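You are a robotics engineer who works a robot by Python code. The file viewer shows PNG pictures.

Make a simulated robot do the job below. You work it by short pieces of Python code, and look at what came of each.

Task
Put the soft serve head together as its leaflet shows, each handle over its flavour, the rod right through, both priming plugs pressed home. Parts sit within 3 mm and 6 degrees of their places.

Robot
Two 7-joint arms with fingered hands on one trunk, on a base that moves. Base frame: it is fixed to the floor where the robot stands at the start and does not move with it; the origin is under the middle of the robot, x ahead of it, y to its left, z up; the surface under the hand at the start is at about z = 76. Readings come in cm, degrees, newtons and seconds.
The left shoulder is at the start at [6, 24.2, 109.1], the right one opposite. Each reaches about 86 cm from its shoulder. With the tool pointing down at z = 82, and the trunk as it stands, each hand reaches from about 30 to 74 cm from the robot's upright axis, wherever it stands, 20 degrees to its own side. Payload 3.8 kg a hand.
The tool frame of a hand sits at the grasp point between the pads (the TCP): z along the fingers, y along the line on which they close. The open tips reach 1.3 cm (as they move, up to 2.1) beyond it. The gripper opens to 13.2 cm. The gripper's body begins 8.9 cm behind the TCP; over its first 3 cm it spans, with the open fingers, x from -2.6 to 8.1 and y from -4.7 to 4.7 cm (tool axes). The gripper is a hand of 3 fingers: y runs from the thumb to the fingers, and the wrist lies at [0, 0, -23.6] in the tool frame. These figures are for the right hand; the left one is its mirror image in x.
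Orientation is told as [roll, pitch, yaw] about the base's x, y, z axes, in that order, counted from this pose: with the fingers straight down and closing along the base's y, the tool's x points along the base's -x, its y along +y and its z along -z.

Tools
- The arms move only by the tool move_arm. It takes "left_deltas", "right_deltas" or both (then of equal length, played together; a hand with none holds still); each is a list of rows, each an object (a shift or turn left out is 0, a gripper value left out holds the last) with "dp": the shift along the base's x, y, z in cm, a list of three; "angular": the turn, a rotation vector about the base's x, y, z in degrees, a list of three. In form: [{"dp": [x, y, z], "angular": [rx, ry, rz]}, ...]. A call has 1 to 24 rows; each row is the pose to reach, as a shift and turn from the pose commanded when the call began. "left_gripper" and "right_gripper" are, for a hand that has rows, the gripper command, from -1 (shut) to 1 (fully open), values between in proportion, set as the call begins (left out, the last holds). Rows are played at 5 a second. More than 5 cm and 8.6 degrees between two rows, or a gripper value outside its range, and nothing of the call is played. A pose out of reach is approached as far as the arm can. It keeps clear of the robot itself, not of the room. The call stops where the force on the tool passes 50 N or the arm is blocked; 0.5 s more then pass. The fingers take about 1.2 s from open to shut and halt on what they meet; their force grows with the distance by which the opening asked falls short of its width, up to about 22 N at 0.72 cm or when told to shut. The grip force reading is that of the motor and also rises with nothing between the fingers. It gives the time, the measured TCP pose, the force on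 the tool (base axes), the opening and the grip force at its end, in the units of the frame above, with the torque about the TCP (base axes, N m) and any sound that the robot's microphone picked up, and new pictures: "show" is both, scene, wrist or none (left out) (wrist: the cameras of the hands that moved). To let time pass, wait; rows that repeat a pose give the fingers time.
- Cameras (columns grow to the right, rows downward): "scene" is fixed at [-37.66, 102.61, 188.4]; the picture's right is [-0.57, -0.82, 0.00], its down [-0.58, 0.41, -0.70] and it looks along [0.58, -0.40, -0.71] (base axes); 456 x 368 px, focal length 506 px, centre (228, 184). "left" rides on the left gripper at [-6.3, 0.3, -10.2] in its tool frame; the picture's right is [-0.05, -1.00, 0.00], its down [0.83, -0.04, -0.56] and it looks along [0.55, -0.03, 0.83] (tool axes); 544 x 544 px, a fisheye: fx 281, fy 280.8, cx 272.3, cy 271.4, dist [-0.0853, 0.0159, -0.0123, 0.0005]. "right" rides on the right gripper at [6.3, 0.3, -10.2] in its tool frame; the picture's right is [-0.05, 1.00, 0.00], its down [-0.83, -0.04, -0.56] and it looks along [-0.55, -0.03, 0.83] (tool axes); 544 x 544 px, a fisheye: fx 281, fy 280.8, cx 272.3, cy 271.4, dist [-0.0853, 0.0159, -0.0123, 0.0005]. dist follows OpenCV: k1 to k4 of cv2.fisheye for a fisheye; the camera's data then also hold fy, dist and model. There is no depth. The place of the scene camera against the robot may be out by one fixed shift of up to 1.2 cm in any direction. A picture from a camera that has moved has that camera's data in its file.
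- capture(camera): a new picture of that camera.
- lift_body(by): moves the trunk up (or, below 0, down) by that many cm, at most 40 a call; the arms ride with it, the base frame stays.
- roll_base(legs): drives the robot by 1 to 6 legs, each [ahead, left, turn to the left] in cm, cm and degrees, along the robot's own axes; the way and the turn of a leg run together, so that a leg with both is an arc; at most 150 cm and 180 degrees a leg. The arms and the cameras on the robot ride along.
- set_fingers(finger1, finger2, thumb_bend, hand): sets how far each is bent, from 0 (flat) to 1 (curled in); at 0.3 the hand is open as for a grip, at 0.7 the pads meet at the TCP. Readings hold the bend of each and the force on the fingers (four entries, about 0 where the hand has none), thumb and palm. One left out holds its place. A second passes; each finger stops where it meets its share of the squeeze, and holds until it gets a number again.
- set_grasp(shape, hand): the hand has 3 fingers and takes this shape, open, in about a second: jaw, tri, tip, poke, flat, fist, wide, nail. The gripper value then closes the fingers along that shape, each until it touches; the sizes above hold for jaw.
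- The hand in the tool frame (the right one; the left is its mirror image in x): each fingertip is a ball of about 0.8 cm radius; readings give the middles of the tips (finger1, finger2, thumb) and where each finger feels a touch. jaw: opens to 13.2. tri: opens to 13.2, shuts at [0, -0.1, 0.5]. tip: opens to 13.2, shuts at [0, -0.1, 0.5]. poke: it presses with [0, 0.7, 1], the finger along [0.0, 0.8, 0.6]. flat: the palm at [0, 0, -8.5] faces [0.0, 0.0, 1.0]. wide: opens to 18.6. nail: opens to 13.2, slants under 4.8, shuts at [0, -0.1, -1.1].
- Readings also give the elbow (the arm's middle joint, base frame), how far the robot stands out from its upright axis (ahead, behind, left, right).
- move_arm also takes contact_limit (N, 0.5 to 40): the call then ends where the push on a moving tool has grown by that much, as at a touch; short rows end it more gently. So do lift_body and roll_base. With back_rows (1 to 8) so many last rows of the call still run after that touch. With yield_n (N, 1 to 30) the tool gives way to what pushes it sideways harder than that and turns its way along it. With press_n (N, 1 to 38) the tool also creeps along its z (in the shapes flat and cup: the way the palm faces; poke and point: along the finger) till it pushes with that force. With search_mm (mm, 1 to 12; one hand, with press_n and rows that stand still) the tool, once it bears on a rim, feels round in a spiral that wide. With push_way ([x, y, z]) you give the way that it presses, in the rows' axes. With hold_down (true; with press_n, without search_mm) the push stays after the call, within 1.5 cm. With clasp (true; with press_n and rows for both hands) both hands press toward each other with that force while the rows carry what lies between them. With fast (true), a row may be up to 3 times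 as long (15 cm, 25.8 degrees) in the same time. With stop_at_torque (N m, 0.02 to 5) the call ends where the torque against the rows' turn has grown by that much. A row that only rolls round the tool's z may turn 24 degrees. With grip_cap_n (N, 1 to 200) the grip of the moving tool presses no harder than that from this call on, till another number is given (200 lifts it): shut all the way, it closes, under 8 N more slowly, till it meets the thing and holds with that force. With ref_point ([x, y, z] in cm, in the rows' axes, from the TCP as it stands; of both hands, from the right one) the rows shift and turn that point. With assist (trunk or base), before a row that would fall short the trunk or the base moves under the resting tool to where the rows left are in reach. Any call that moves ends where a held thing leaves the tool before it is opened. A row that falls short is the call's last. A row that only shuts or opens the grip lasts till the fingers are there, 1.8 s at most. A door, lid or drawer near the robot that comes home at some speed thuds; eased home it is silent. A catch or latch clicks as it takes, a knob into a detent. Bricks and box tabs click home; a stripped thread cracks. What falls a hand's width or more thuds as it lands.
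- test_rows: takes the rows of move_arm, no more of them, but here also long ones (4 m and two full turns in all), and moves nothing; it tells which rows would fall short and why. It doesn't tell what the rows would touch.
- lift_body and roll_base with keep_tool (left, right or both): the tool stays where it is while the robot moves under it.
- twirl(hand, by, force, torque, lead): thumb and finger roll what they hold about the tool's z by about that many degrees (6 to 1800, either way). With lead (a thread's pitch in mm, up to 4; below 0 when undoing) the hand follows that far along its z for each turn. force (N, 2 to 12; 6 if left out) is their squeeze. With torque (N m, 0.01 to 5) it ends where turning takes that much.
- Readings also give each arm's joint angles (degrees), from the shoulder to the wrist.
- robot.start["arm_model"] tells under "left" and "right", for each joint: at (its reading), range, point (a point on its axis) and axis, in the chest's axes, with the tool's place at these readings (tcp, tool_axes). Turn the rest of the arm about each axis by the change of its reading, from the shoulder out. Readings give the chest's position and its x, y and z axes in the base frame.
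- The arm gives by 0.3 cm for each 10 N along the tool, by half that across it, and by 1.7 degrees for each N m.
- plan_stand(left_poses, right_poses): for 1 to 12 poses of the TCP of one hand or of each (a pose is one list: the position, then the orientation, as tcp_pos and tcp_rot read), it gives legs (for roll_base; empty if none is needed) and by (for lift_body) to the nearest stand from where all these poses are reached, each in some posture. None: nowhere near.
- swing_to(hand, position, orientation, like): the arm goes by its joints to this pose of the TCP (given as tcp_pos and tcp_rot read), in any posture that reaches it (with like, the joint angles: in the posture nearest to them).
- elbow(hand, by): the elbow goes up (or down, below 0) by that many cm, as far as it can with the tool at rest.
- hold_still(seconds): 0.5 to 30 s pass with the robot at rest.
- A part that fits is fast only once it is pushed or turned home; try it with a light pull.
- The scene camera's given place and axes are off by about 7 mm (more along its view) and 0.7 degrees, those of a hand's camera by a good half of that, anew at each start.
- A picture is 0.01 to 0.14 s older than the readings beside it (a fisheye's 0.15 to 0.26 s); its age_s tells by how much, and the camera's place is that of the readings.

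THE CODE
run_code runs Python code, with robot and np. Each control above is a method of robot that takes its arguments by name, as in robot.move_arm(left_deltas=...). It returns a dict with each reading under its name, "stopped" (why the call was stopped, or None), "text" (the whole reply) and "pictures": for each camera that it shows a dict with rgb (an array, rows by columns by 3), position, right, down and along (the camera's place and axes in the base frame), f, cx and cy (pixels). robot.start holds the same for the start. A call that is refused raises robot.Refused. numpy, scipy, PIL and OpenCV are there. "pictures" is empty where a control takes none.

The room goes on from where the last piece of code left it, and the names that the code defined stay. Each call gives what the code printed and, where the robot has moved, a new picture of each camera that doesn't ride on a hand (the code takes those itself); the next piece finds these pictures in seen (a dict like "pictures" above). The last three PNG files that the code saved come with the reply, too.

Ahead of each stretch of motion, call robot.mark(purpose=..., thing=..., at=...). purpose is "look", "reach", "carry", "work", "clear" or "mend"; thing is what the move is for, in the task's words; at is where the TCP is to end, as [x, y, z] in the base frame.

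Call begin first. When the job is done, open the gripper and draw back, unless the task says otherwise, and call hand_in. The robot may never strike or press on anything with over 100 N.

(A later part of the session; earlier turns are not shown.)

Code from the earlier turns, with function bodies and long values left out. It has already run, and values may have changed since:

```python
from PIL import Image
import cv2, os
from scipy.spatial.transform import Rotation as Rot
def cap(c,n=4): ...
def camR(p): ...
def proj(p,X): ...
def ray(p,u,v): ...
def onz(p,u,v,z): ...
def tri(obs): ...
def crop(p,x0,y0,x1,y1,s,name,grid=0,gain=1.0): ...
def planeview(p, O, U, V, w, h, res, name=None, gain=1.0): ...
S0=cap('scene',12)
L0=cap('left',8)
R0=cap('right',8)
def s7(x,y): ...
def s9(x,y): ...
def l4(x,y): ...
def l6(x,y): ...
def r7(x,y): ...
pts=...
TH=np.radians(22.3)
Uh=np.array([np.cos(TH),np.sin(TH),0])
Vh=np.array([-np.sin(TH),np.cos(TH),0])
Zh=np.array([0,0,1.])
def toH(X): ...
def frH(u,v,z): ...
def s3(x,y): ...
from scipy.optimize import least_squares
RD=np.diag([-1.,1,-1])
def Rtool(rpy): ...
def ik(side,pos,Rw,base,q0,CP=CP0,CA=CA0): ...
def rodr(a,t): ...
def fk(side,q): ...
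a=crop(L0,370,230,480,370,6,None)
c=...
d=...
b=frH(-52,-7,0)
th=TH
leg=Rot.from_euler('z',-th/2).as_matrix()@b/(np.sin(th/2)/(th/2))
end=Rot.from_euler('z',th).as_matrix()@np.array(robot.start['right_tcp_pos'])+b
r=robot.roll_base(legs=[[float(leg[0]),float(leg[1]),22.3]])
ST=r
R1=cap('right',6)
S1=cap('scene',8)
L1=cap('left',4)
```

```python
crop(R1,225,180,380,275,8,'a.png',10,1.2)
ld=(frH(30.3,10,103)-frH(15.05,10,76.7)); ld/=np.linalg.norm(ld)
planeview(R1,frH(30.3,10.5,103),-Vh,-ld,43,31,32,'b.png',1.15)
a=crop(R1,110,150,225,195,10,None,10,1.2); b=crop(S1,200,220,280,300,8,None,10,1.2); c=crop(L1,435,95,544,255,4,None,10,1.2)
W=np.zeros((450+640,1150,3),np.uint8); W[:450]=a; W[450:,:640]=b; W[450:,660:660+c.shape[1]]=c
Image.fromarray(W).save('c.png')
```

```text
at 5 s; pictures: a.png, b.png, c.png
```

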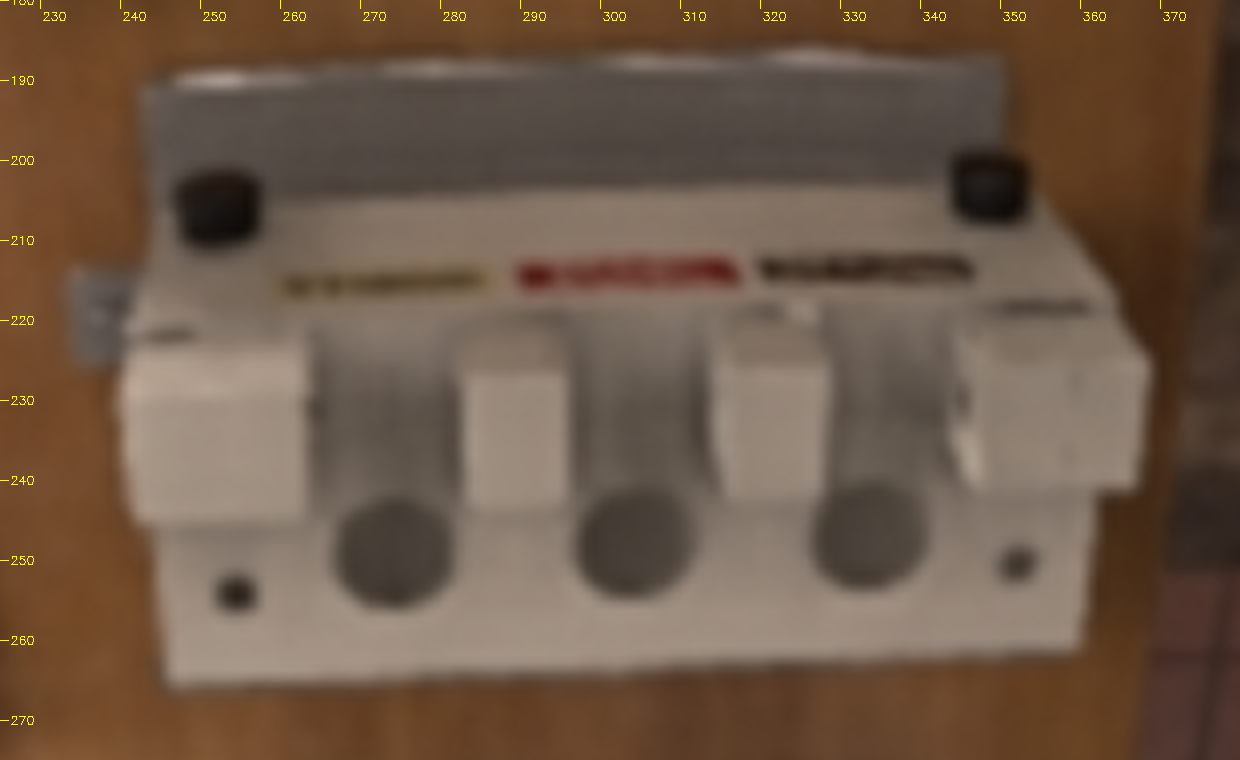

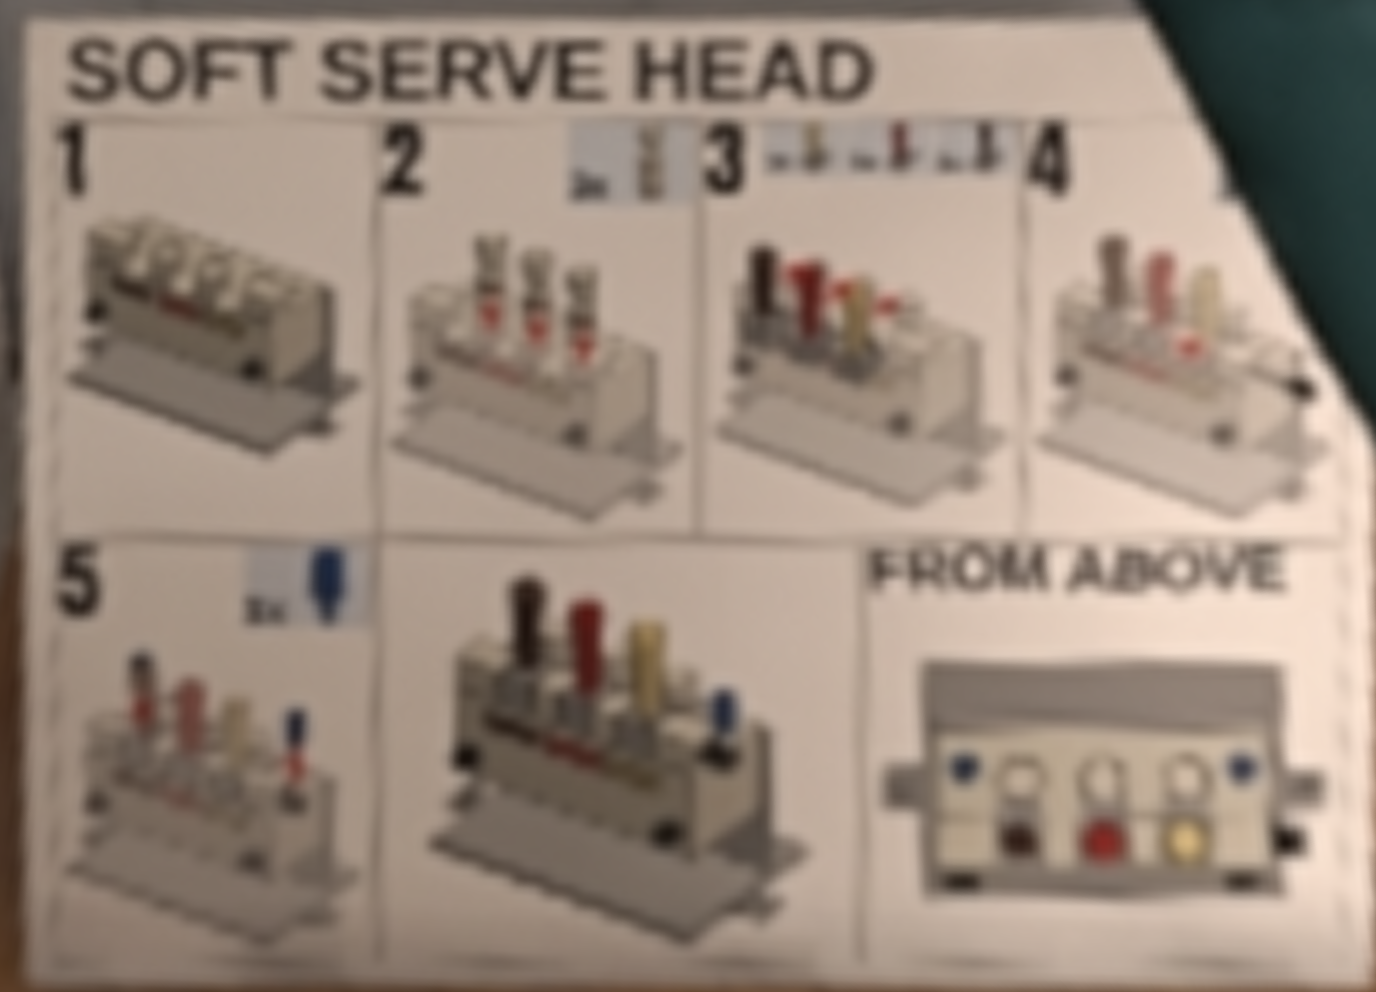

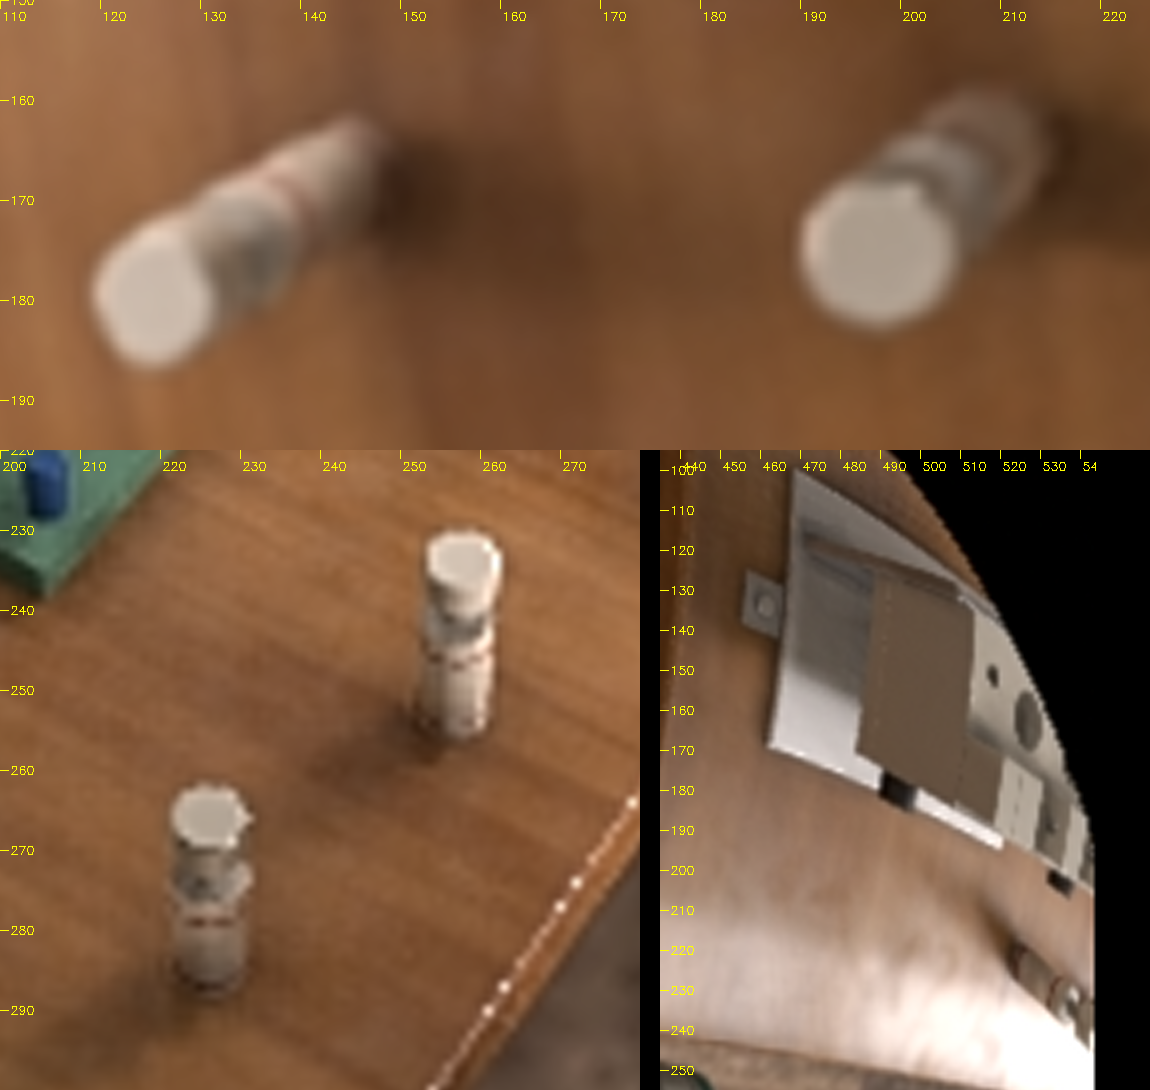

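```python
def r8(x,y): return (R1,225+x/8,180+y/8)
def r10(x,y): return (R1,110+x/10,150+y/10)
def l14(x,y): return (L1,435+(x-660)/4,95+(y-450)/4)
for p,n,c in [(S0,'S0','scene'),(S1,'S1','scene'),(L0,'L0','left'),(L1,'L1','left'),(R0,'R0','right'),(R1,'R1','right')]: p['name']=n; p['cam']=c
OBS={k:list(v) for k,v in pts.items() if k in ('vA_top','vB_top','vC_top','plug1','plug2','rodknob','trayc2','trayc3','platefr','holeL','topBL','lugBL','lugFL','leafBR','leafBL','red_top','yel_top')}
def add(k,*o): OBS.setdefault(k,[]).extend(o)
add('vA_top',r10(878,253)); add('vB_top',r10(154,298))
add('holeL',r8(1017,564),l14(993,676)); add('holeR',r8(236,593),s9(625,204))
add('boreL',r8(869,535),s9(346,550),l14(1029,720)); add('boreM',r8(634,543),s9(463,421)); add('boreR',r8(394,552),s9(572,296))
add('topBL',r8(1081,654)); add('topBR',r8(166,689),s9(601,134))
add('lugBL',r8(1138,490),l14(1005,757)); add('lugFL',r8(1149,360),l14(997,838))
add('platefr',r8(142,88)); add('platefl',r8(1003,56),s9(466,1052),l14(768,747))
add('leafBR',(R1,160,289.5)); add('leafBL',(R1,343,282.5))
CAL={c:np.zeros(6) for c in ('scene','left','right')}; DP={}
def corr(p,cal=None,dp=None):
    cal=CAL[p['cam']] if cal is None else cal
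    dp=DP.get(p['name'],np.zeros(6)) if dp is None else dp
    q=dict(p); R=camR(p); x=cal+dp
    q['position']=p['position']+R@x[:3]; R2=R@Rot.from_rotvec(np.radians(x[3:])).as_matrix()
    q['right'],q['down'],q['along']=R2.T; return q
PT={}
def ba(verbose=True,extra=None):
    global DP
    keys=[k for k in OBS if len(OBS[k])>=2]
    pics={o[0]['name']:o[0] for k in keys for o in OBS[k]}
    pn=[n for n in pics if pics[n]['cam']!='scene']; cams=['scene','left','right']
    x0=np.concatenate([CAL[c] for c in cams]+[DP.get(n,np.zeros(6)) for n in pn]+[PT[k] if k in PT else tri(OBS[k])[0] for k in keys])
    by={n:[(i,o[1],o[2]) for i,k in enumerate(keys) for o in OBS[k] if o[0]['name']==n] for n in pics}
    def un(x):
        cal={c:x[6*i:6*i+6] for i,c in enumerate(cams)}; dp={n:x[18+6*i:24+6*i] for i,n in enumerate(pn)}
        return cal,dp,x[18+6*len(pn):].reshape(-1,3)
    def f(x,rep=False):
        cal,dp,X=un(x); r=[]
        for n,p in pics.items():
            q=corr(p,cal[p['cam']],dp.get(n,np.zeros(6))); a=np.array(by[n]); e=proj(q,X[a[:,0].astype(int)])-a[:,1:]
            r.append(e.ravel()/0.5)
            if rep: print(n,'rms %.2f'%np.sqrt((e**2).mean()),[(keys[int(i)],ee.round(1).tolist()) for i,ee in zip(a[:,0],e) if np.abs(ee).max()>1.0])
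        r.append(cal['scene']/np.array([.6,.6,1,.5,.5,.5]))
        for c in ('left','right'): r.append(cal[c]/np.array([.25,.25,.35,.3,.3,.3]))
        for n in pn: r.append(dp[n]/np.array([.04,.04,.04,.08,.08,.08])/(3 if n in('L0','R0') else 1))
        if extra: r.append(extra(cal,dict(zip(keys,X))))
        return np.concatenate(r)
    s=least_squares(f,x0,loss='soft_l1',f_scale=2.0)
    cal,dp,X=un(s.x); CAL.update(cal); DP.update(dp); PT.update(dict(zip(keys,X)))
    if verbose:
        f(s.x,True); print(CAL)
        for k in keys: print(k,toH(PT[k]))
ba()
```

```text
S0 rms 0.26 []
L0 rms 0.20 []
R1 rms 0.18 []
R0 rms 0.51 [('trayc3', [-0.3, 2.0])]
L1 rms 0.33 []
{'scene': array([-0.09,  0.08,  1.65, -0.34, -0.09,  0.06]), 'left': array([ 0.24, -0.05, -0.03, -0.05,  0.  , -0.23]), 'right': array([ 0.24,  0.03, -0.17, -0.05,  0.33, -0.01])}
vA_top [-12.16 -15.24  84.4 ]
vB_top [-13.51 -28.17  84.29]
vC_top [-16.74 -47.03  84.28]
yel_top [ 16.97 -36.33  84.4 ]
red_top [  2.78 -42.93  84.35]
plug1 [  2.31 -27.07  80.24]
plug2 [  2.42 -33.12  80.07]
rodknob [  8.91 -32.6   78.5 ]
trayc2 [ 11.24 -35.53  76.42]
trayc3 [  0.83 -35.53  77.37]
platefr [-6.56 -9.51 76.48]
holeL [ 0.49  8.12 87.57]
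topBL [ 2.48  9.61 87.71]
lugBL [-2.36  9.61 89.83]
lugFL [-5.03  9.49 89.97]
leafBR [ 15.03 -31.64  76.46]
leafBL [14.83 10.28 76.7 ]
holeR [ 0.59 -7.38 87.33]
boreL [-0.16  4.97 87.48]
boreM [-0.16  0.35 87.39]
boreR [-0.1  -4.27 87.27]
topBR [ 2.73 -8.97 87.24]
platefl [-6.67 10.23 76.41]
at 5 s; pictures: none, as the robot has not moved
```

```python
def Rpsi(psi): return Rtool([0,0,np.degrees(TH)+psi])
CMD={}
def sync(r,side='right'):
    R=Rtool(r[side+'_tcp_rot']); CMD[side]=(np.array(r[side+'_tcp_pos'],float),R)
def psiof(R):
    M=R@RD; return np.degrees(np.arctan2(M[1,0],M[0,0]))-np.degrees(TH)
sync(ST,'right'); sync(ST,'left')
PSI={'right':psiof(CMD['right'][1]),'left':psiof(CMD['left'][1])}
def dense(W,rad):
    W=[np.array(w,float) for w in W]; out=[W[0]]
    for i in range(1,len(W)-1):
        a,b,c=W[i-1],W[i],W[i+1]
        la=np.linalg.norm((b-a)[:3]); lc=np.linalg.norm((c-b)[:3]); ra=rad[i-1] if isinstance(rad,(list,tuple)) else rad
        ta=min(0.5,ra/max(la,1e-6)); tc=min(0.5,ra/max(lc,1e-6))
        p0=b+(a-b)*ta; p2=b+(c-b)*tc
        s=out[-1]
        out+=[s+(p0-s)*t for t in np.linspace(0,1,30)[1:]]
        out+=[(1-t)**2*p0+2*t*(1-t)*b+t*t*p2 for t in np.linspace(0,1,30)[1:]]
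    s=out[-1]; out+=[s+(W[-1]-s)*t for t in np.linspace(0,1,30)[1:]]
    return np.array(out)
def mkrows(wps,side='right',step=3.5,ang=7.5,rad=4,n=None,ease=True,hold=0):
    p0,R0_=CMD[side]; ps0=psiof(R0_); ps0+=360*round((PSI[side]-ps0)/360)
    D=dense([list(toH(p0))+[ps0]]+[list(w) for w in wps],rad)
    d=np.diff(D,axis=0); c=np.r_[0,np.cumsum(np.maximum(np.linalg.norm(d[:,:3],axis=1)/step,np.abs(d[:,3])/ang)+1e-9)]
    if n is None: n=int(np.ceil(c[-1]))+(2 if ease else 0)
    n=max(1,min(n,24-hold))
    w=np.ones(n)
    if ease and n>=4: w[0]=0.45; w[1]=0.85; w[-1]=0.3; w[-2]=0.7
    s=np.cumsum(w)/w.sum()*c[-1]
    tilt=Rot.from_matrix(R0_@Rpsi(ps0).T).as_rotvec()
    rows=[]
    for k,si in enumerate(s):
        q=np.array([np.interp(si,c,D[:,j]) for j in range(4)])
        R=Rot.from_rotvec(tilt*(1-si/c[-1])).as_matrix()@Rpsi(q[3])
        rows.append({'dp':[float(x) for x in frH(*q[:3])-p0],'angular':[float(x) for x in np.degrees(Rot.from_matrix(R@R0_.T).as_rotvec())]})
    rows+= [rows[-1]]*hold
    return rows,(frH(*D[-1,:3]),Rpsi(D[-1,3])),D[-1,3]
def gv(w): return float(np.clip(w/13.2*2-1,-1,1))
def rep(r,side='right'):
    global ST; ST=r
    f=np.array(r[side+'_wrist_force']); t=np.array(r[side+'_torque'])
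    print('t',r['t'],'stopped:',r['stopped'],'| uvz',toH(r[side+'_tcp_pos']),'rot',r[side+'_tcp_rot'],'psi %.1f'%psiof(Rtool(r[side+'_tcp_rot'])),'| F',np.array([f@Uh,f@Vh,f[2]]),'T',np.array([t@Uh,t@Vh,t[2]]),'| w',r[side+'_grip_width'],'gf',r[side+'_gripper_force'])
    print('   ff',r[side+'_finger forces'],'tips',r[side+'_fingertips'],'q',r[side+'_joint angles'])
    ex=[l for l in r['text'].split('\n') if not l.startswith(('left_','right_','t:','trunk travel','robot x','stands out','chest '))]
    if ex: print('   ',ex)
def go(wps,side='right',open_=None,test=False,step=3.5,ang=7.5,rad=4,n=None,ease=True,hold=0,**kw):
    rows,end,ps=mkrows(wps,side,step,ang,rad,n,ease,hold)
    if test:
        print(len(rows),robot.test_rows(**{side+'_deltas':rows})['text']); return
    a={side+'_deltas':rows}; 
    if open_ is not None: a[side+'_gripper']=gv(open_)
    r=robot.move_arm(**a,**kw); rep(r,side)
    if r['stopped'] or 'press_n' in kw or 'yield_n' in kw or np.linalg.norm(np.array(r[side+'_tcp_pos'])-end[0])>1.0:
        sync(r,side); ps2=psiof(CMD[side][1]); PSI[side]=ps2+360*round((ps-ps2)/360); print('   (synced)')
    else: CMD[side]=end; PSI[side]=ps
    return r
def mark(pu,th,w): robot.mark(purpose=pu,thing=th,at=[round(float(x),1) for x in frH(*w[:3])])
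PICS={}
def snap(name,c='right',n=5):
    p=cap(c,n); p['name']=name; p['cam']=c; p['st']=ST; PICS[name]=p; return p
w=(-12.35,-15.2,89.5,-90)
go([w],test=True)
mark('reach','draw valve',(-12.35,-15.2,84))
r=go([w],open_=5.5)
R2=snap('R2'); crop(R2,0,0,544,544,2,'a.png',50,1.2)
```

```text
14 every row is in reach
right fingertips at the last pose, as now bent (base frame): [[29.3, 65.1, 89.0], [30.2, 62.8, 89.0], [15.9, 58.3, 89.1]]
t 8.7 stopped: None | uvz [-12.38 -15.07  89.32] rot [-0.1, 0.1, -67.5] psi -89.8 | F [-0.39  0.37 -0.2 ] T [ 0.04  0.   -0.04] | w 5.58 gf 0.0
   ff [0.1, 0.1, 0.0, 0.1, 0.0, 0.1] tips [[1.24, 3.47, 0.45], [-1.17, 3.47, 0.53], [0.01, -3.7, 0.36]] q [117.4, 57.3, -83.5, 122.1, 98.3, -80.2, 89.2]
    ["right joints allow a turn about the tool's z of: [80.0, -260.0]"]
at 9 s; pictures: scene, a.png
```

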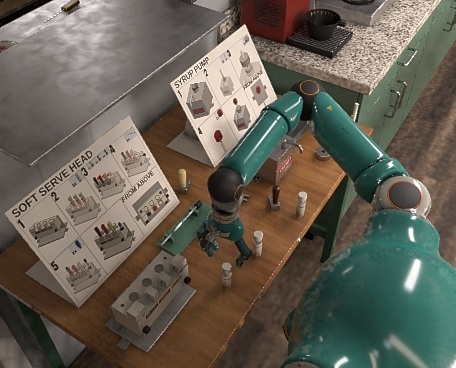

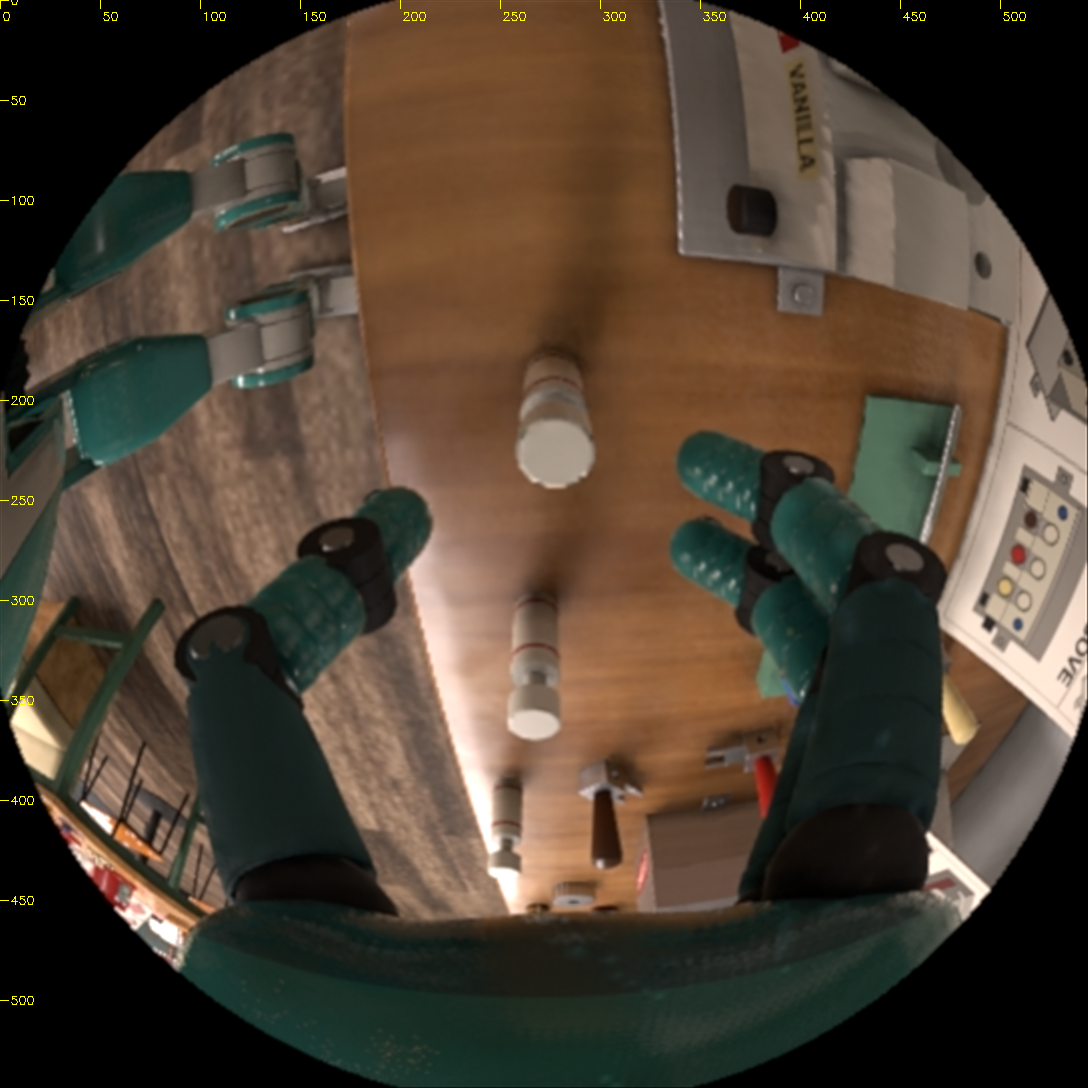

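```python
from scipy.ndimage import map_coordinates, gaussian_filter1d
def samp(p,X,ch=None):
    uv=proj(p,X); im=p['rgb']
    if ch is None: g=im.mean(2)
    else: g=im@np.array(ch,np.float32)
    return map_coordinates(g,[uv[...,1],uv[...,0]],order=3,mode='nearest')
def circ(p,c,r,sign,ch=None,win=0.3,arc=None,it=3,fixr=False,verb=True):
    # horizontal circle; sign=+1 when inside is brighter. c in head coords. returns pixel of the centre
    q=corr(p); c=np.array(c,float); A=np.radians(np.arange(0,360,6) if arc is None else np.arange(arc[0],arc[1],5))
    for k in range(it):
        rr=r+np.linspace(-win,win,41)
        X=frH(*c)+rr[None,:,None]*(np.cos(A)[:,None,None]*Uh+np.sin(A)[:,None,None]*Vh)
        g=samp(q,X,ch); d=-sign*np.gradient(gaussian_filter1d(g,1.5,axis=1,mode='nearest'),axis=1)
        j=d[:,1:-1].argmax(1)+1; i=np.arange(len(A)); a,b,cc=d[i,j-1],d[i,j],d[i,j+1]
        re=rr[j]+np.clip((a-cc)/(2*(a-2*b+cc)-1e-9),-1,1)*(rr[1]-rr[0]); wt=np.clip(b/np.percentile(b,70),0,1)
        P=np.stack([re*np.cos(A),re*np.sin(A)],1)
        s=least_squares(lambda x:wt*(np.linalg.norm(P-x[:2],axis=1)-(r if fixr else x[2])),[0,0,r],loss='cauchy',f_scale=0.02)
        c[:2]+=s.x[:2]; r=r if fixr else s.x[2]; win=max(win*0.7,0.15)
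    uv=proj(q,frH(*c))
    if verb: print(p['name'],'circle',c,'r %.3f'%r,'px',uv,'mad %.3f'%np.median(np.abs(s.fun)))
    return (p,uv[0],uv[1])
def over(p,x0,y0,x1,y1,s,name,P3=None,lines=None,gain=1.2,grid=10):
    o=crop(p,x0,y0,x1,y1,s,None,grid,gain); q=corr(p)
    P3=PT if P3 is None else P3
    for k,X in P3.items():
        uv=(proj(q,X)-[x0,y0])*s
        if 0<uv[0]<o.shape[1] and 0<uv[1]<o.shape[0]:
            cv2.drawMarker(o,tuple(int(round(t)) for t in uv),(0,255,255),cv2.MARKER_CROSS,9,1); cv2.putText(o,k,(int(uv[0])+6,int(uv[1])-6),0,0.4,(0,255,255),1)
    for Lx in (lines or []):
        uv=(proj(q,Lx)-[x0,y0])*s; cv2.polylines(o,[np.round(uv*16).astype(np.int32)],False,(0,255,0),1,cv2.LINE_AA,4)
    if name: Image.fromarray(o).save(name)
    return o
def tipsW(st,side='right'):
    R=Rtool(st[side+'_tcp_rot']); return {'tip%d'%i:np.array(st[side+'_tcp_pos'])+R@np.array(t) for i,t in enumerate(st[side+'_fingertips'])}
def rep_obs(k,o):
    OBS[k]=[x for x in OBS.get(k,[]) if x[0]['name']!=o[0]['name']]+[o]
B=(0,0,1)
rep_obs('vA_top',circ(R2,toH(PT['vA_top']),1.1,1,B))
for k in ('vA_top','vB_top'):
    rep_obs(k,circ(R1,toH(PT[k]),1.1,1,B))
for k in ('boreL','boreM','boreR'): rep_obs(k,circ(R1,toH(PT[k]),1.15,-1))
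for k in ('holeL','holeR'): rep_obs(k,circ(R1,toH(PT[k]),0.35,-1))
rep_obs('holeR',circ(R2,toH(PT['holeR']),0.35,-1))
over(R2,170,160,380,460,4,'a.png',{**PT,**tipsW(ST)})
over(R2,325,0,544,230,5,'b.png')
```

```text
R2 circle [-11.87 -15.88  84.4 ] r 1.151 px [277.43 227.17] mad 0.014
R1 circle [-12.21 -15.24  84.4 ] r 1.209 px [197.71 175.  ] mad 0.012
R1 circle [-13.55 -28.24  84.29] r 1.198 px [125.27 179.72] mad 0.018
R1 circle [-0.19  5.01 87.48] r 1.213 px [333.79 247.04] mad 0.011
R1 circle [-0.13  0.38 87.39] r 1.204 px [304.4  248.08] mad 0.010
R1 circle [-0.07 -4.27 87.27] r 1.207 px [274.27 249.33] mad 0.017
R1 circle [ 0.5   8.09 87.57] r 0.374 px [352.23 250.52] mad 0.008
R1 circle [ 0.62 -7.37 87.33] r 0.369 px [254.55 254.32] mad 0.007
R2 circle [ 0.63 -7.66 87.33] r 0.310 px [487.38 126.75] mad 0.021
at 9 s; pictures: a.png, b.png
```

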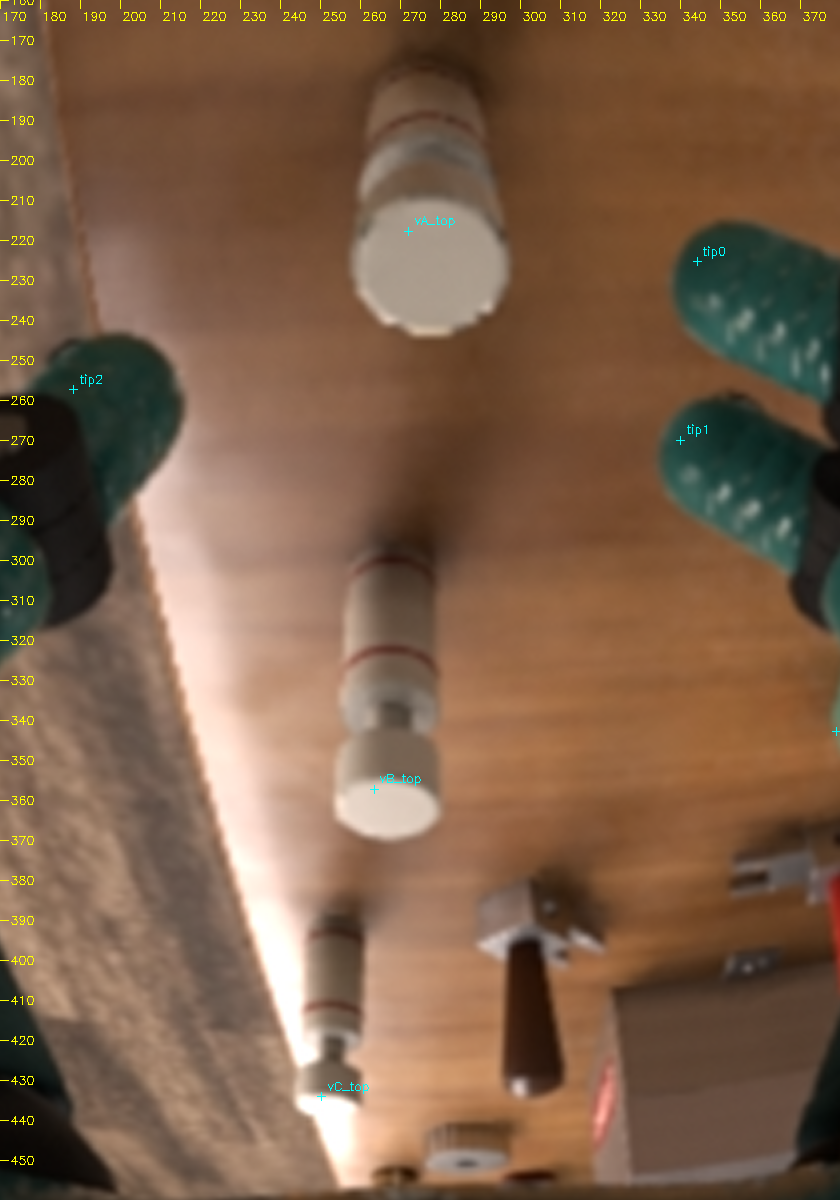

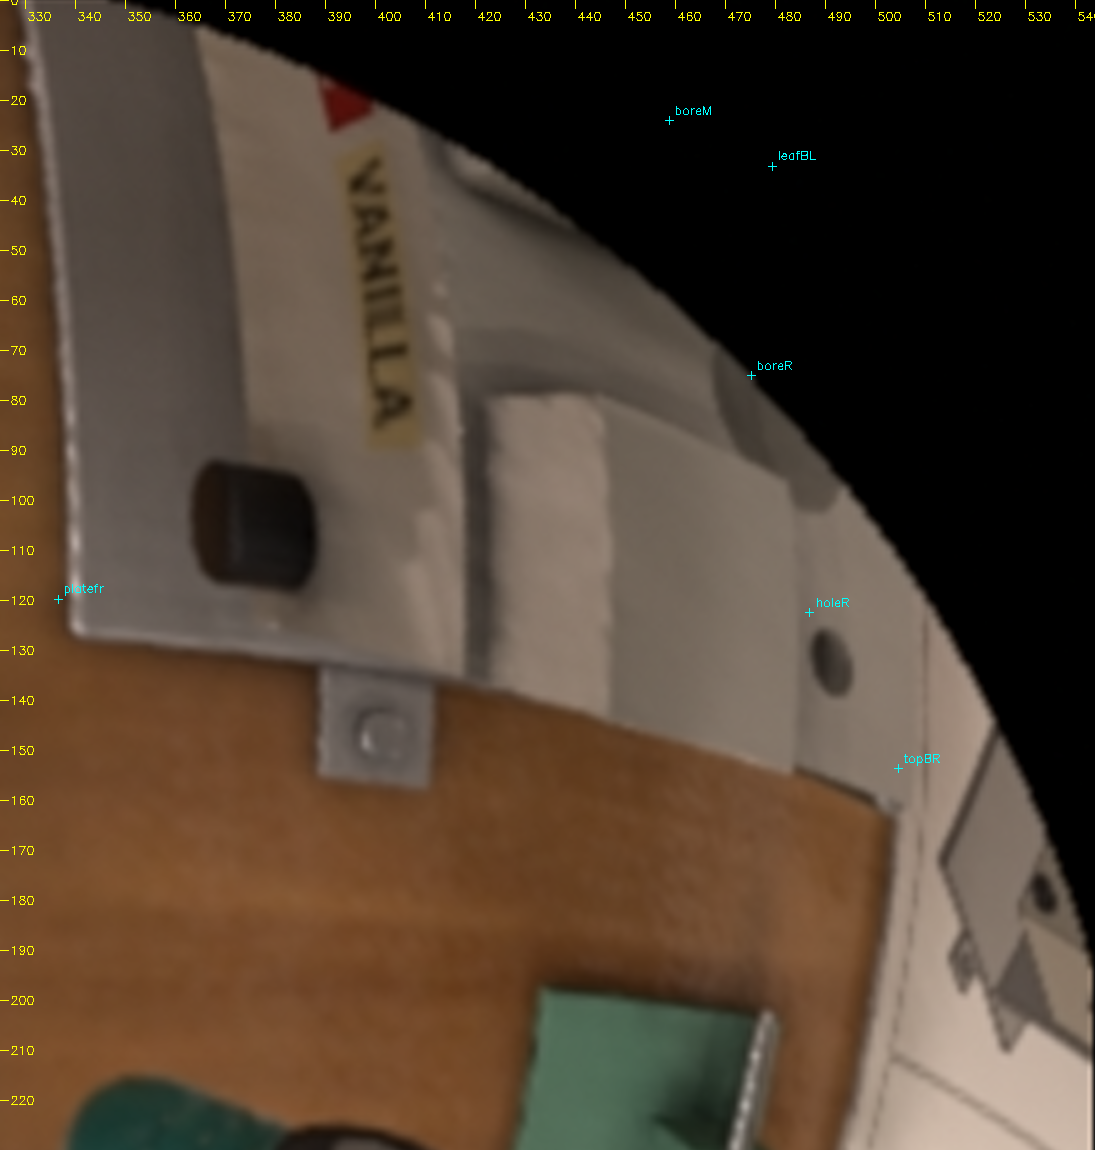

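```python
def b5(x,y): return (R2,325+x/5,y/5)
def a4(x,y): return (R2,170+x/4,160+y/4)
rep_obs('holeR',b5(831,663)); add('platefr',b5(74,636)); add('leafBR',(R2,471,312.5))
add('trayc1',b5(0,0)); OBS.pop('trayc1')
add('lugR_FR',b5(613,722),r8(122,398),s9(812,205)); add('lugR_FL',b5(604,393),r8(304,393),s9(746,281)); add('lugR_BR',b5(795,773),r8(135,524),s9(741,165)); add('lugR_BL',b5(787,481),r8(307,517),s9(664,246))
add('screwR',b5(384,735),r8(108,313),l6(772,298))
rep_obs('vB_top',a4(388,809)); rep_obs('vC_top',a4(328,1100))
R1['st']=dict(ST); 
TIPOBS=[]
tw=tipsW(R2['st'])
for k,q in zip(('tip0','tip1','tip2'),[(353.7,231.2),(348.7,273),(200,260)]): TIPOBS.append((R2,tw[k],q))
def extra(cal,X):
    r=[]
    for p,W,q in TIPOBS: r+=list((proj(corr(p,cal[p['cam']],np.zeros(6)),W)-q)/2.0)
    zs=[X[k][2] for k in ('boreL','boreM','boreR','holeL','holeR','topBL','topBR')]; r+=list((np.array(zs)-np.mean(zs))/0.03)
    zs=[X[k][2] for k in ('lugBL','lugFL','lugR_FR','lugR_FL','lugR_BR','lugR_BL')]; r+=list((np.array(zs)-np.mean(zs))/0.05)
    zs=[X[k][2] for k in ('vA_top','vB_top','vC_top')]; r+=list((np.array(zs)-np.mean(zs))/0.02)
    return np.array(r)
ba(extra=extra)
for p,W,q in TIPOBS: print(proj(corr(p,None,np.zeros(6)),W)-q)
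print(DP)
over(R2,170,160,380,460,4,'a.png',{**PT,**tipsW(ST)})
```

```text
S0 rms 0.30 []
L0 rms 0.22 []
R2 rms 0.68 [('leafBR', [-3.0, -0.4])]
R1 rms 0.32 []
R0 rms 0.51 [('trayc3', [-0.4, 2.0])]
L1 rms 0.44 [('lugFL', [-0.2, -1.2])]
{'scene': array([ 0.22,  0.25,  1.86, -0.15, -0.05,  0.08]), 'left': array([ 0.56,  0.05,  0.04,  0.03,  0.03, -0.1 ]), 'right': array([-0.08, -0.16, -0.19, -0.16,  0.02, -0.15])}
vA_top [-12.29 -15.73  84.38]
vB_top [-13.66 -28.64  84.38]
vC_top [-16.96 -47.37  84.37]
yel_top [ 16.73 -36.77  84.59]
red_top [  2.59 -43.34  84.5 ]
plug1 [  2.14 -27.56  80.37]
plug2 [  2.25 -33.58  80.22]
rodknob [  8.71 -33.07  78.67]
trayc2 [ 11.03 -36.    76.62]
trayc3 [  0.66 -35.99  77.53]
platefr [ -6.75 -10.06  76.46]
holeL [ 0.36  7.61 87.49]
topBL [ 2.36  9.12 87.5 ]
lugBL [-2.5   9.1  89.77]
lugFL [-5.16  8.97 89.82]
leafBR [ 14.79 -32.13  76.9 ]
leafBL [14.69  9.71 76.64]
holeR [ 0.34 -7.83 87.49]
boreL [-0.31  4.49 87.49]
boreM [-0.35 -0.12 87.49]
boreR [-0.33 -4.74 87.49]
topBR [ 2.44 -9.4  87.49]
platefl [-6.78  9.69 76.27]
lugR_FR [-5.   -9.29 89.79]
lugR_FL [-5.01 -6.14 89.8 ]
lugR_BR [-2.54 -9.28 89.8 ]
lugR_BL [-2.56 -6.17 89.77]
screwR [ -0.79 -11.39  76.2 ]
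[-1.11 -1.93]
[-1.11  0.29]
[-3.82  0.45]
{'L0': array([ 0.08,  0.03, -0.04,  0.03,  0.13, -0.09]), 'R1': array([ 0.03, -0.02,  0.01,  0.  ,  0.08, -0.02]), 'R0': array([-0.01,  0.04, -0.09, -0.13,  0.23,  0.3 ]), 'L1': array([ 0.  , -0.  ,  0.  , -0.  , -0.01,  0.  ]), 'R2': array([ 0.01,  0.02,  0.  , -0.01, -0.06, -0.01])}
at 9 s; pictures: a.png
```

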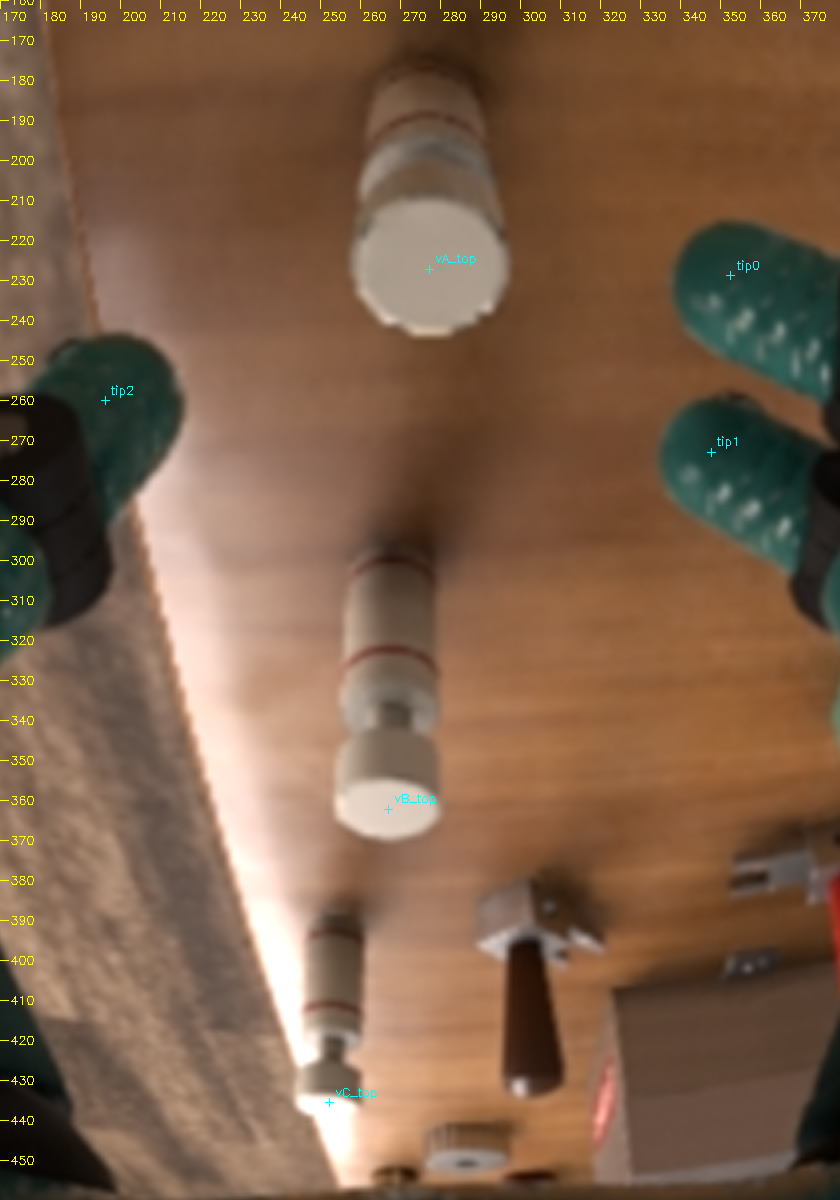

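```python
def sideview(p,c,w,z0,z1,res,off=0,gain=1.3,dirv=None):
    q=corr(p); C=frH(c[0],c[1],0); n=(q['position']-C) if dirv is None else np.array(dirv,float); n[2]=0; n/=np.linalg.norm(n); rt=np.cross(Zh,n)
    o=planeview(q,C+n*off-rt*w/2+Zh*z1,rt,-Zh,w,z1-z0,res,None,gain)
    for z in np.arange(np.ceil(z0),z1,1.0):
        y=int((z1-z)*res); cv2.line(o,(0,y),(15,y),(255,255,0),1); cv2.putText(o,'%g'%z,(17,y+4),0,0.4,(255,255,0),1)
    for x in np.arange(-int(w/2),int(w/2)+1): 
        X=int((x+w/2)*res); cv2.line(o,(X,0),(X,15),(255,255,0),1)
    return o
a=sideview(R2,toH(PT['vB_top']),4,74,86,80,1.15); b=sideview(R2,toH(PT['vB_top']),4,74,86,80,0); c=sideview(R2,toH(PT['vC_top']),4,74,86,80,1.15); d=sideview(R2,toH(PT['vC_top']),4,74,86,80,0)
Image.fromarray(np.hstack([a,b,c,d])).save('a.png')
```

```text
at 9 s; pictures: a.png
```

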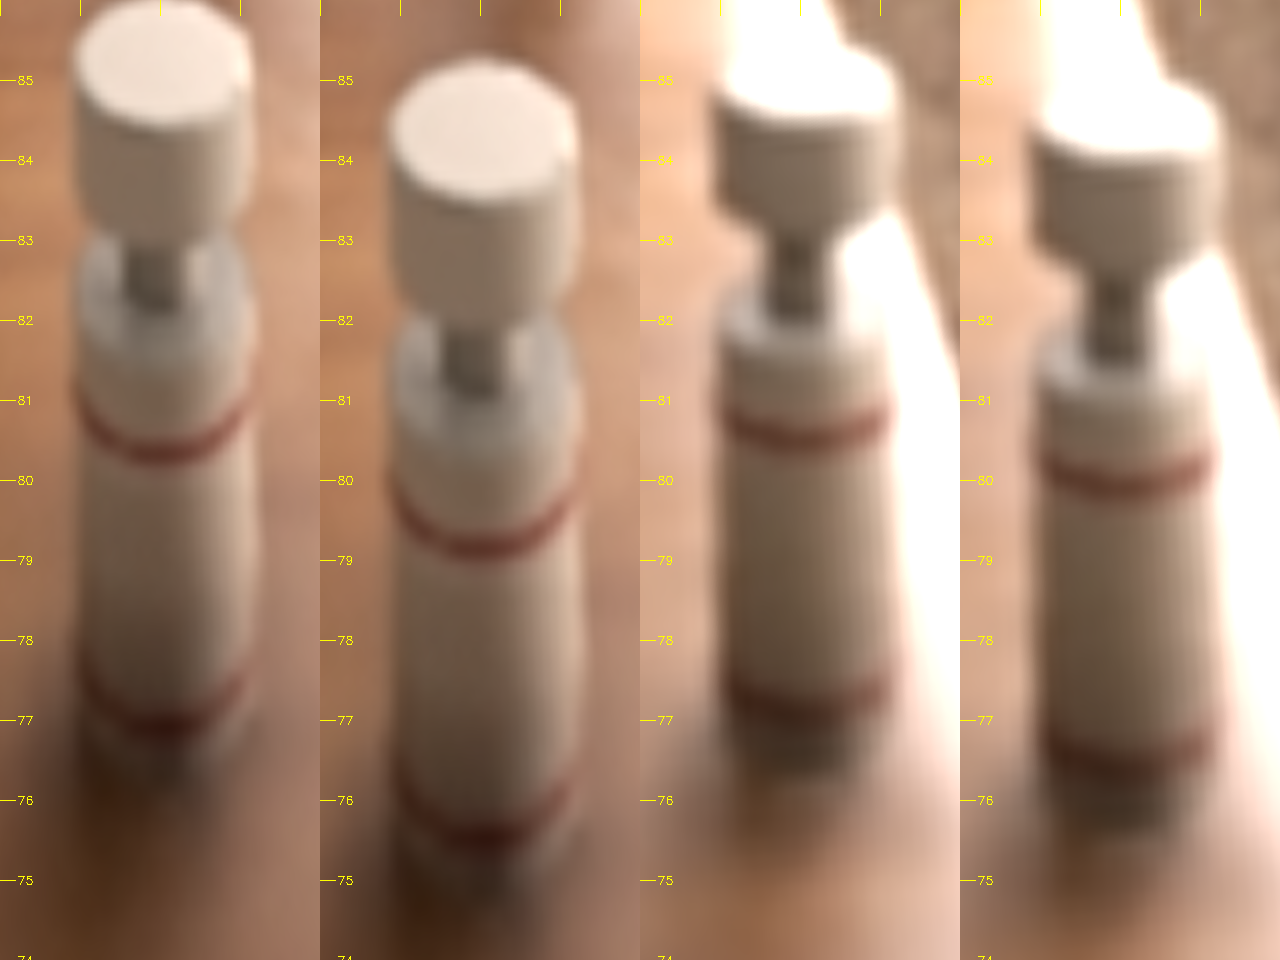

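```python
for p in (R2,):
    R=Rtool(p['st']['right_tcp_rot']); print('mount',R.T@(p['position']-p['st']['right_tcp_pos']))
R=Rtool(robot.start['right_tcp_rot']); print('mount',R.T@(R0['position']-robot.start['right_tcp_pos']))
w=(-12.39,-15.78,84.2,-90)
mark('reach','draw valve',w)
r=go([w],open_=3.6,step=2.0)
R3=snap('R3')
o=circ(R3,toH(PT['vA_top']),1.15,1,B); rep_obs('vA_top',o)
R=Rtool(ST['right_tcp_rot']); print('mount',R.T@(R3['position']-ST['right_tcp_pos']))
over(R3,170,140,380,460,4,'a.png',{**PT,**tipsW(ST)})
```

```text
mount [  6.24   0.28 -10.39]
mount [  6.31   0.16 -10.24]
t 10.0 stopped: None | uvz [-12.22 -15.74  84.2 ] rot [-0.1, 0.1, -67.4] psi -89.7 | F [ 0.08  0.19 -1.1 ] T [-0.03 -0.03 -0.02] | w 3.53 gf 0.0
   ff [0.0, 0.0, 0.0, 0.0, 0.0, 0.0] tips [[1.18, 2.51, 0.58], [-1.25, 2.59, 0.57], [0.03, -2.58, 0.37]] q [111.7, 56.3, -86.7, 122.4, 90.8, -76.7, 89.7]
    ["right joints allow a turn about the tool's z of: [80.0, -260.0]"]
R3 circle [-12.07 -15.4   84.38] r 1.115 px [276.98 260.07] mad 0.011
mount [  6.38   0.33 -10.3 ]
at 10 s; pictures: scene, a.png
```

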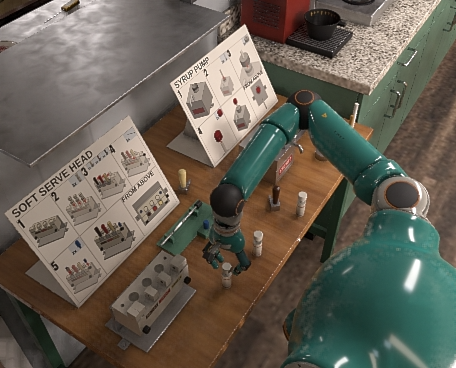

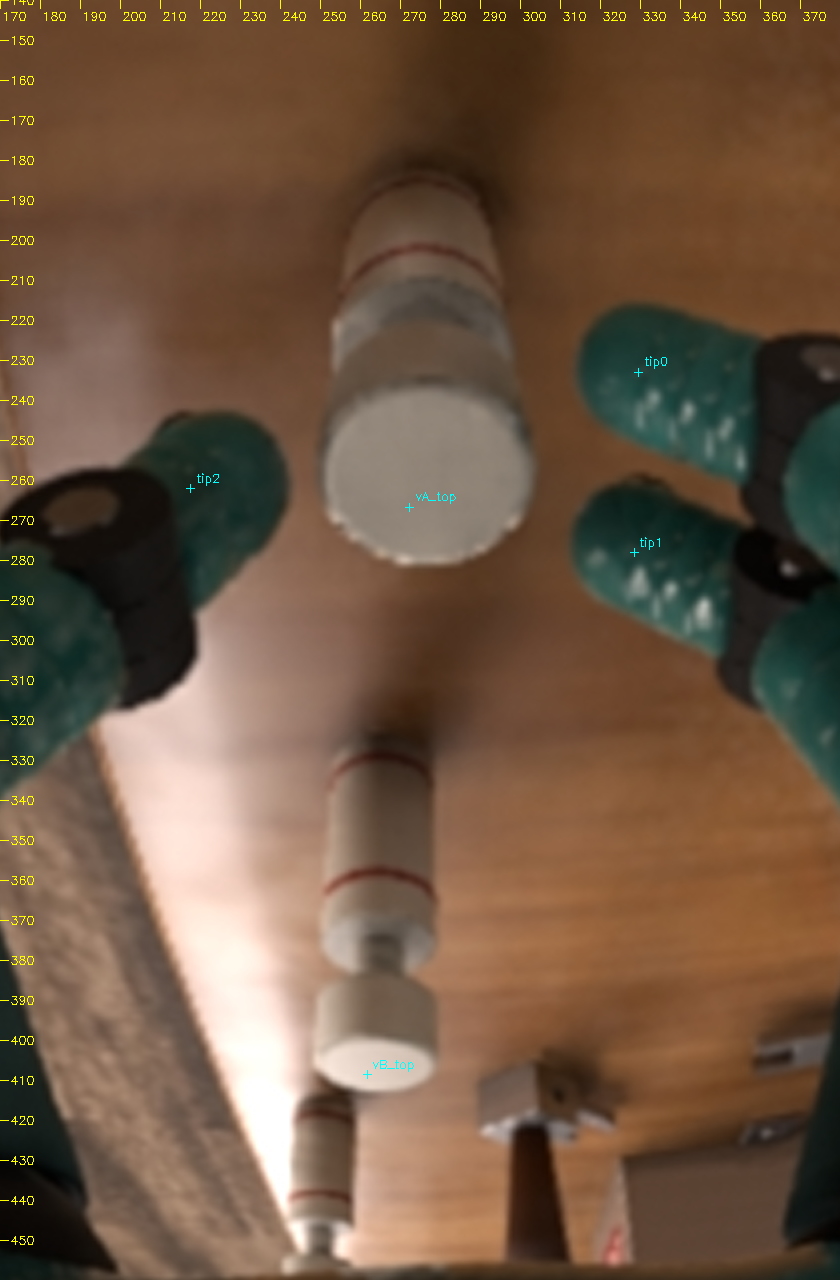

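```python
MNT=np.array([6.3,0.3,-10.2])
Rm=np.mean([Rtool(p['st']['right_tcp_rot']).T@camR(p) for p in (R2,R3)],0); print(Rm)
R2['cmd']=(frH(-12.35,-15.2,89.5),Rpsi(-90)); R3['cmd']=(frH(-12.39,-15.78,84.2),Rpsi(-90))
def fkw(st):
    p,R,_=fk('right',st['right_joint angles']); CA=np.array(st['chest axes']).T
    return CA@p+np.array(st['chest position']),CA@R
for p in (R2,R3):
    c,R=p['cmd']; print(p['name'],'read-cmd',toH(p['st']['right_tcp_pos'])-toH(c),'cam-cmd',toH(p['position'])-toH(c+R@MNT),'fk-cmd',toH(fkw(p['st'])[0])-toH(c), 'chest',toH(p['st']['chest position']), (R.T@camR(p)).round(4).tolist())
for i in range(3):
    q=robot.capture(camera='right'); print(q['pictures']['right']['position'],q['pictures']['right']['along'],q.get('right_tcp_pos'))
```

```text
[[-0.05 -0.83 -0.55]
 [ 1.   -0.04 -0.03]
 [ 0.   -0.56  0.83]]
R2 read-cmd [-0.03  0.13 -0.18] cam-cmd [-0.05  0.05  0.02] fk-cmd [-0.18  0.21 -0.13] chest [-48.75  -6.96 110.07] [[-0.0485, -0.8322, -0.5524], [0.9988, -0.038, -0.0305], [0.0044, -0.5532, 0.833]]
R3 read-cmd [0.17 0.04 0.  ] cam-cmd [0.19 0.1  0.11] fk-cmd [-0.1   0.11 -0.01] chest [-48.75  -6.96 110.07] [[-0.0452, -0.8313, -0.5539], [0.999, -0.0362, -0.0273], [0.0026, -0.5546, 0.8321]]
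[21.1  66.61 94.51] [ 0.18 -0.52 -0.83] None
[21.1  66.61 94.51] [ 0.18 -0.52 -0.83] None
[21.1  66.61 94.51] [ 0.18 -0.52 -0.83] None
at 10 s; pictures: none, as the robot has not moved
```

```python
import inspect
SIGP=np.array([.07,.07,.07,.1,.1,.1])
def ba(verbose=1,extra=None,keysub=None):
    keys=[k for k in OBS if len(OBS[k])>=2]
    pics={o[0]['name']:o[0] for k in keys for o in OBS[k]}
    pn=[n for n in pics if pics[n]['cam']!='scene']; cams=['scene','left','right']
    x0=np.concatenate([CAL[c] for c in cams]+[DP.get(n,np.zeros(6)) for n in pn]+[PT[k] if k in PT else tri([(corr(o[0]),o[1],o[2]) for o in OBS[k]])[0] for k in keys])
    by={n:np.array([(i,o[1],o[2],o[3] if len(o)>3 else 0.7) for i,k in enumerate(keys) for o in OBS[k] if o[0]['name']==n]) for n in pics}
    def un(x):
        cal={c:x[6*i:6*i+6] for i,c in enumerate(cams)}; dp={n:x[18+6*i:24+6*i] for i,n in enumerate(pn)}
        return cal,dp,x[18+6*len(pn):].reshape(-1,3)
    def f(x,rep=False):
        cal,dp,X=un(x); r=[]
        for n,p in pics.items():
            q=corr(p,cal[p['cam']],dp.get(n,np.zeros(6))); a=by[n]; e=proj(q,X[a[:,0].astype(int)])-a[:,1:3]
            r.append((e/a[:,3:4]).ravel())
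            if rep: print(n,'rms %.2f'%np.sqrt((e**2).mean()),dp.get(n),[(keys[int(i)],ee.round(1).tolist()) for i,ee in zip(a[:,0],e) if np.abs(ee).max()>1.0])
        r.append(cal['scene']/np.array([.6,.6,1,.5,.5,.5]))
        for c in ('left','right'): r.append(cal[c]/np.array([.25,.25,.35,.3,.3,.3]))
        for n in pn: r.append(dp[n]/SIGP/(2 if n in('L0','R0') else 1))
        if extra: r.append(extra(cal,dict(zip(keys,X))))
        return np.concatenate(r)
    s=least_squares(f,x0,loss='soft_l1',f_scale=2.0,max_nfev=25)
    cal,dp,X=un(s.x); CAL.update(cal); DP.update(dp); PT.update(dict(zip(keys,X)))
    if verbose:
        f(s.x,True); print(CAL)
        print('; '.join('%s %s'%(k,toH(PT[k])) for k in keys if keysub is None or k in keysub))
def prec(k,o,s=0.25): rep_obs(k,tuple(o[:3])+(s,))
for k in ('vA_top',):
    for p in (R1,R2,R3): prec(k,circ(p,toH(PT[k]),1.15,1,B))
for p in (R1,R2,R3): prec('vB_top',circ(p,toH(PT['vB_top']),1.15,1,B,win=0.35),0.35)
prec('holeR',circ(R2,toH(PT['holeR']),0.35,-1),0.35)
over(R3,325,0,544,230,5,'b.png')
over(R3,0,0,544,544,2,'a.png',grid=50)
```

```text
R1 circle [-12.33 -15.74  84.38] r 1.210 px [197.71 175.  ] mad 0.013
R2 circle [-12.28 -15.73  84.38] r 1.150 px [277.4  227.17] mad 0.014
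R3 circle [-12.07 -15.4   84.38] r 1.115 px [276.98 260.07] mad 0.011
R1 circle [-13.68 -28.72  84.38] r 1.198 px [125.26 179.73] mad 0.017
R2 circle [-13.7  -28.68  84.38] r 1.132 px [266.67 362.41] mad 0.013
R3 circle [-13.5  -28.26  84.38] r 1.126 px [263.35 406.46] mad 0.011
R2 circle [ 0.34 -7.83 87.49] r 0.434 px [491.42 132.52] mad 0.004
at 10 s; pictures: b.png, a.png
```

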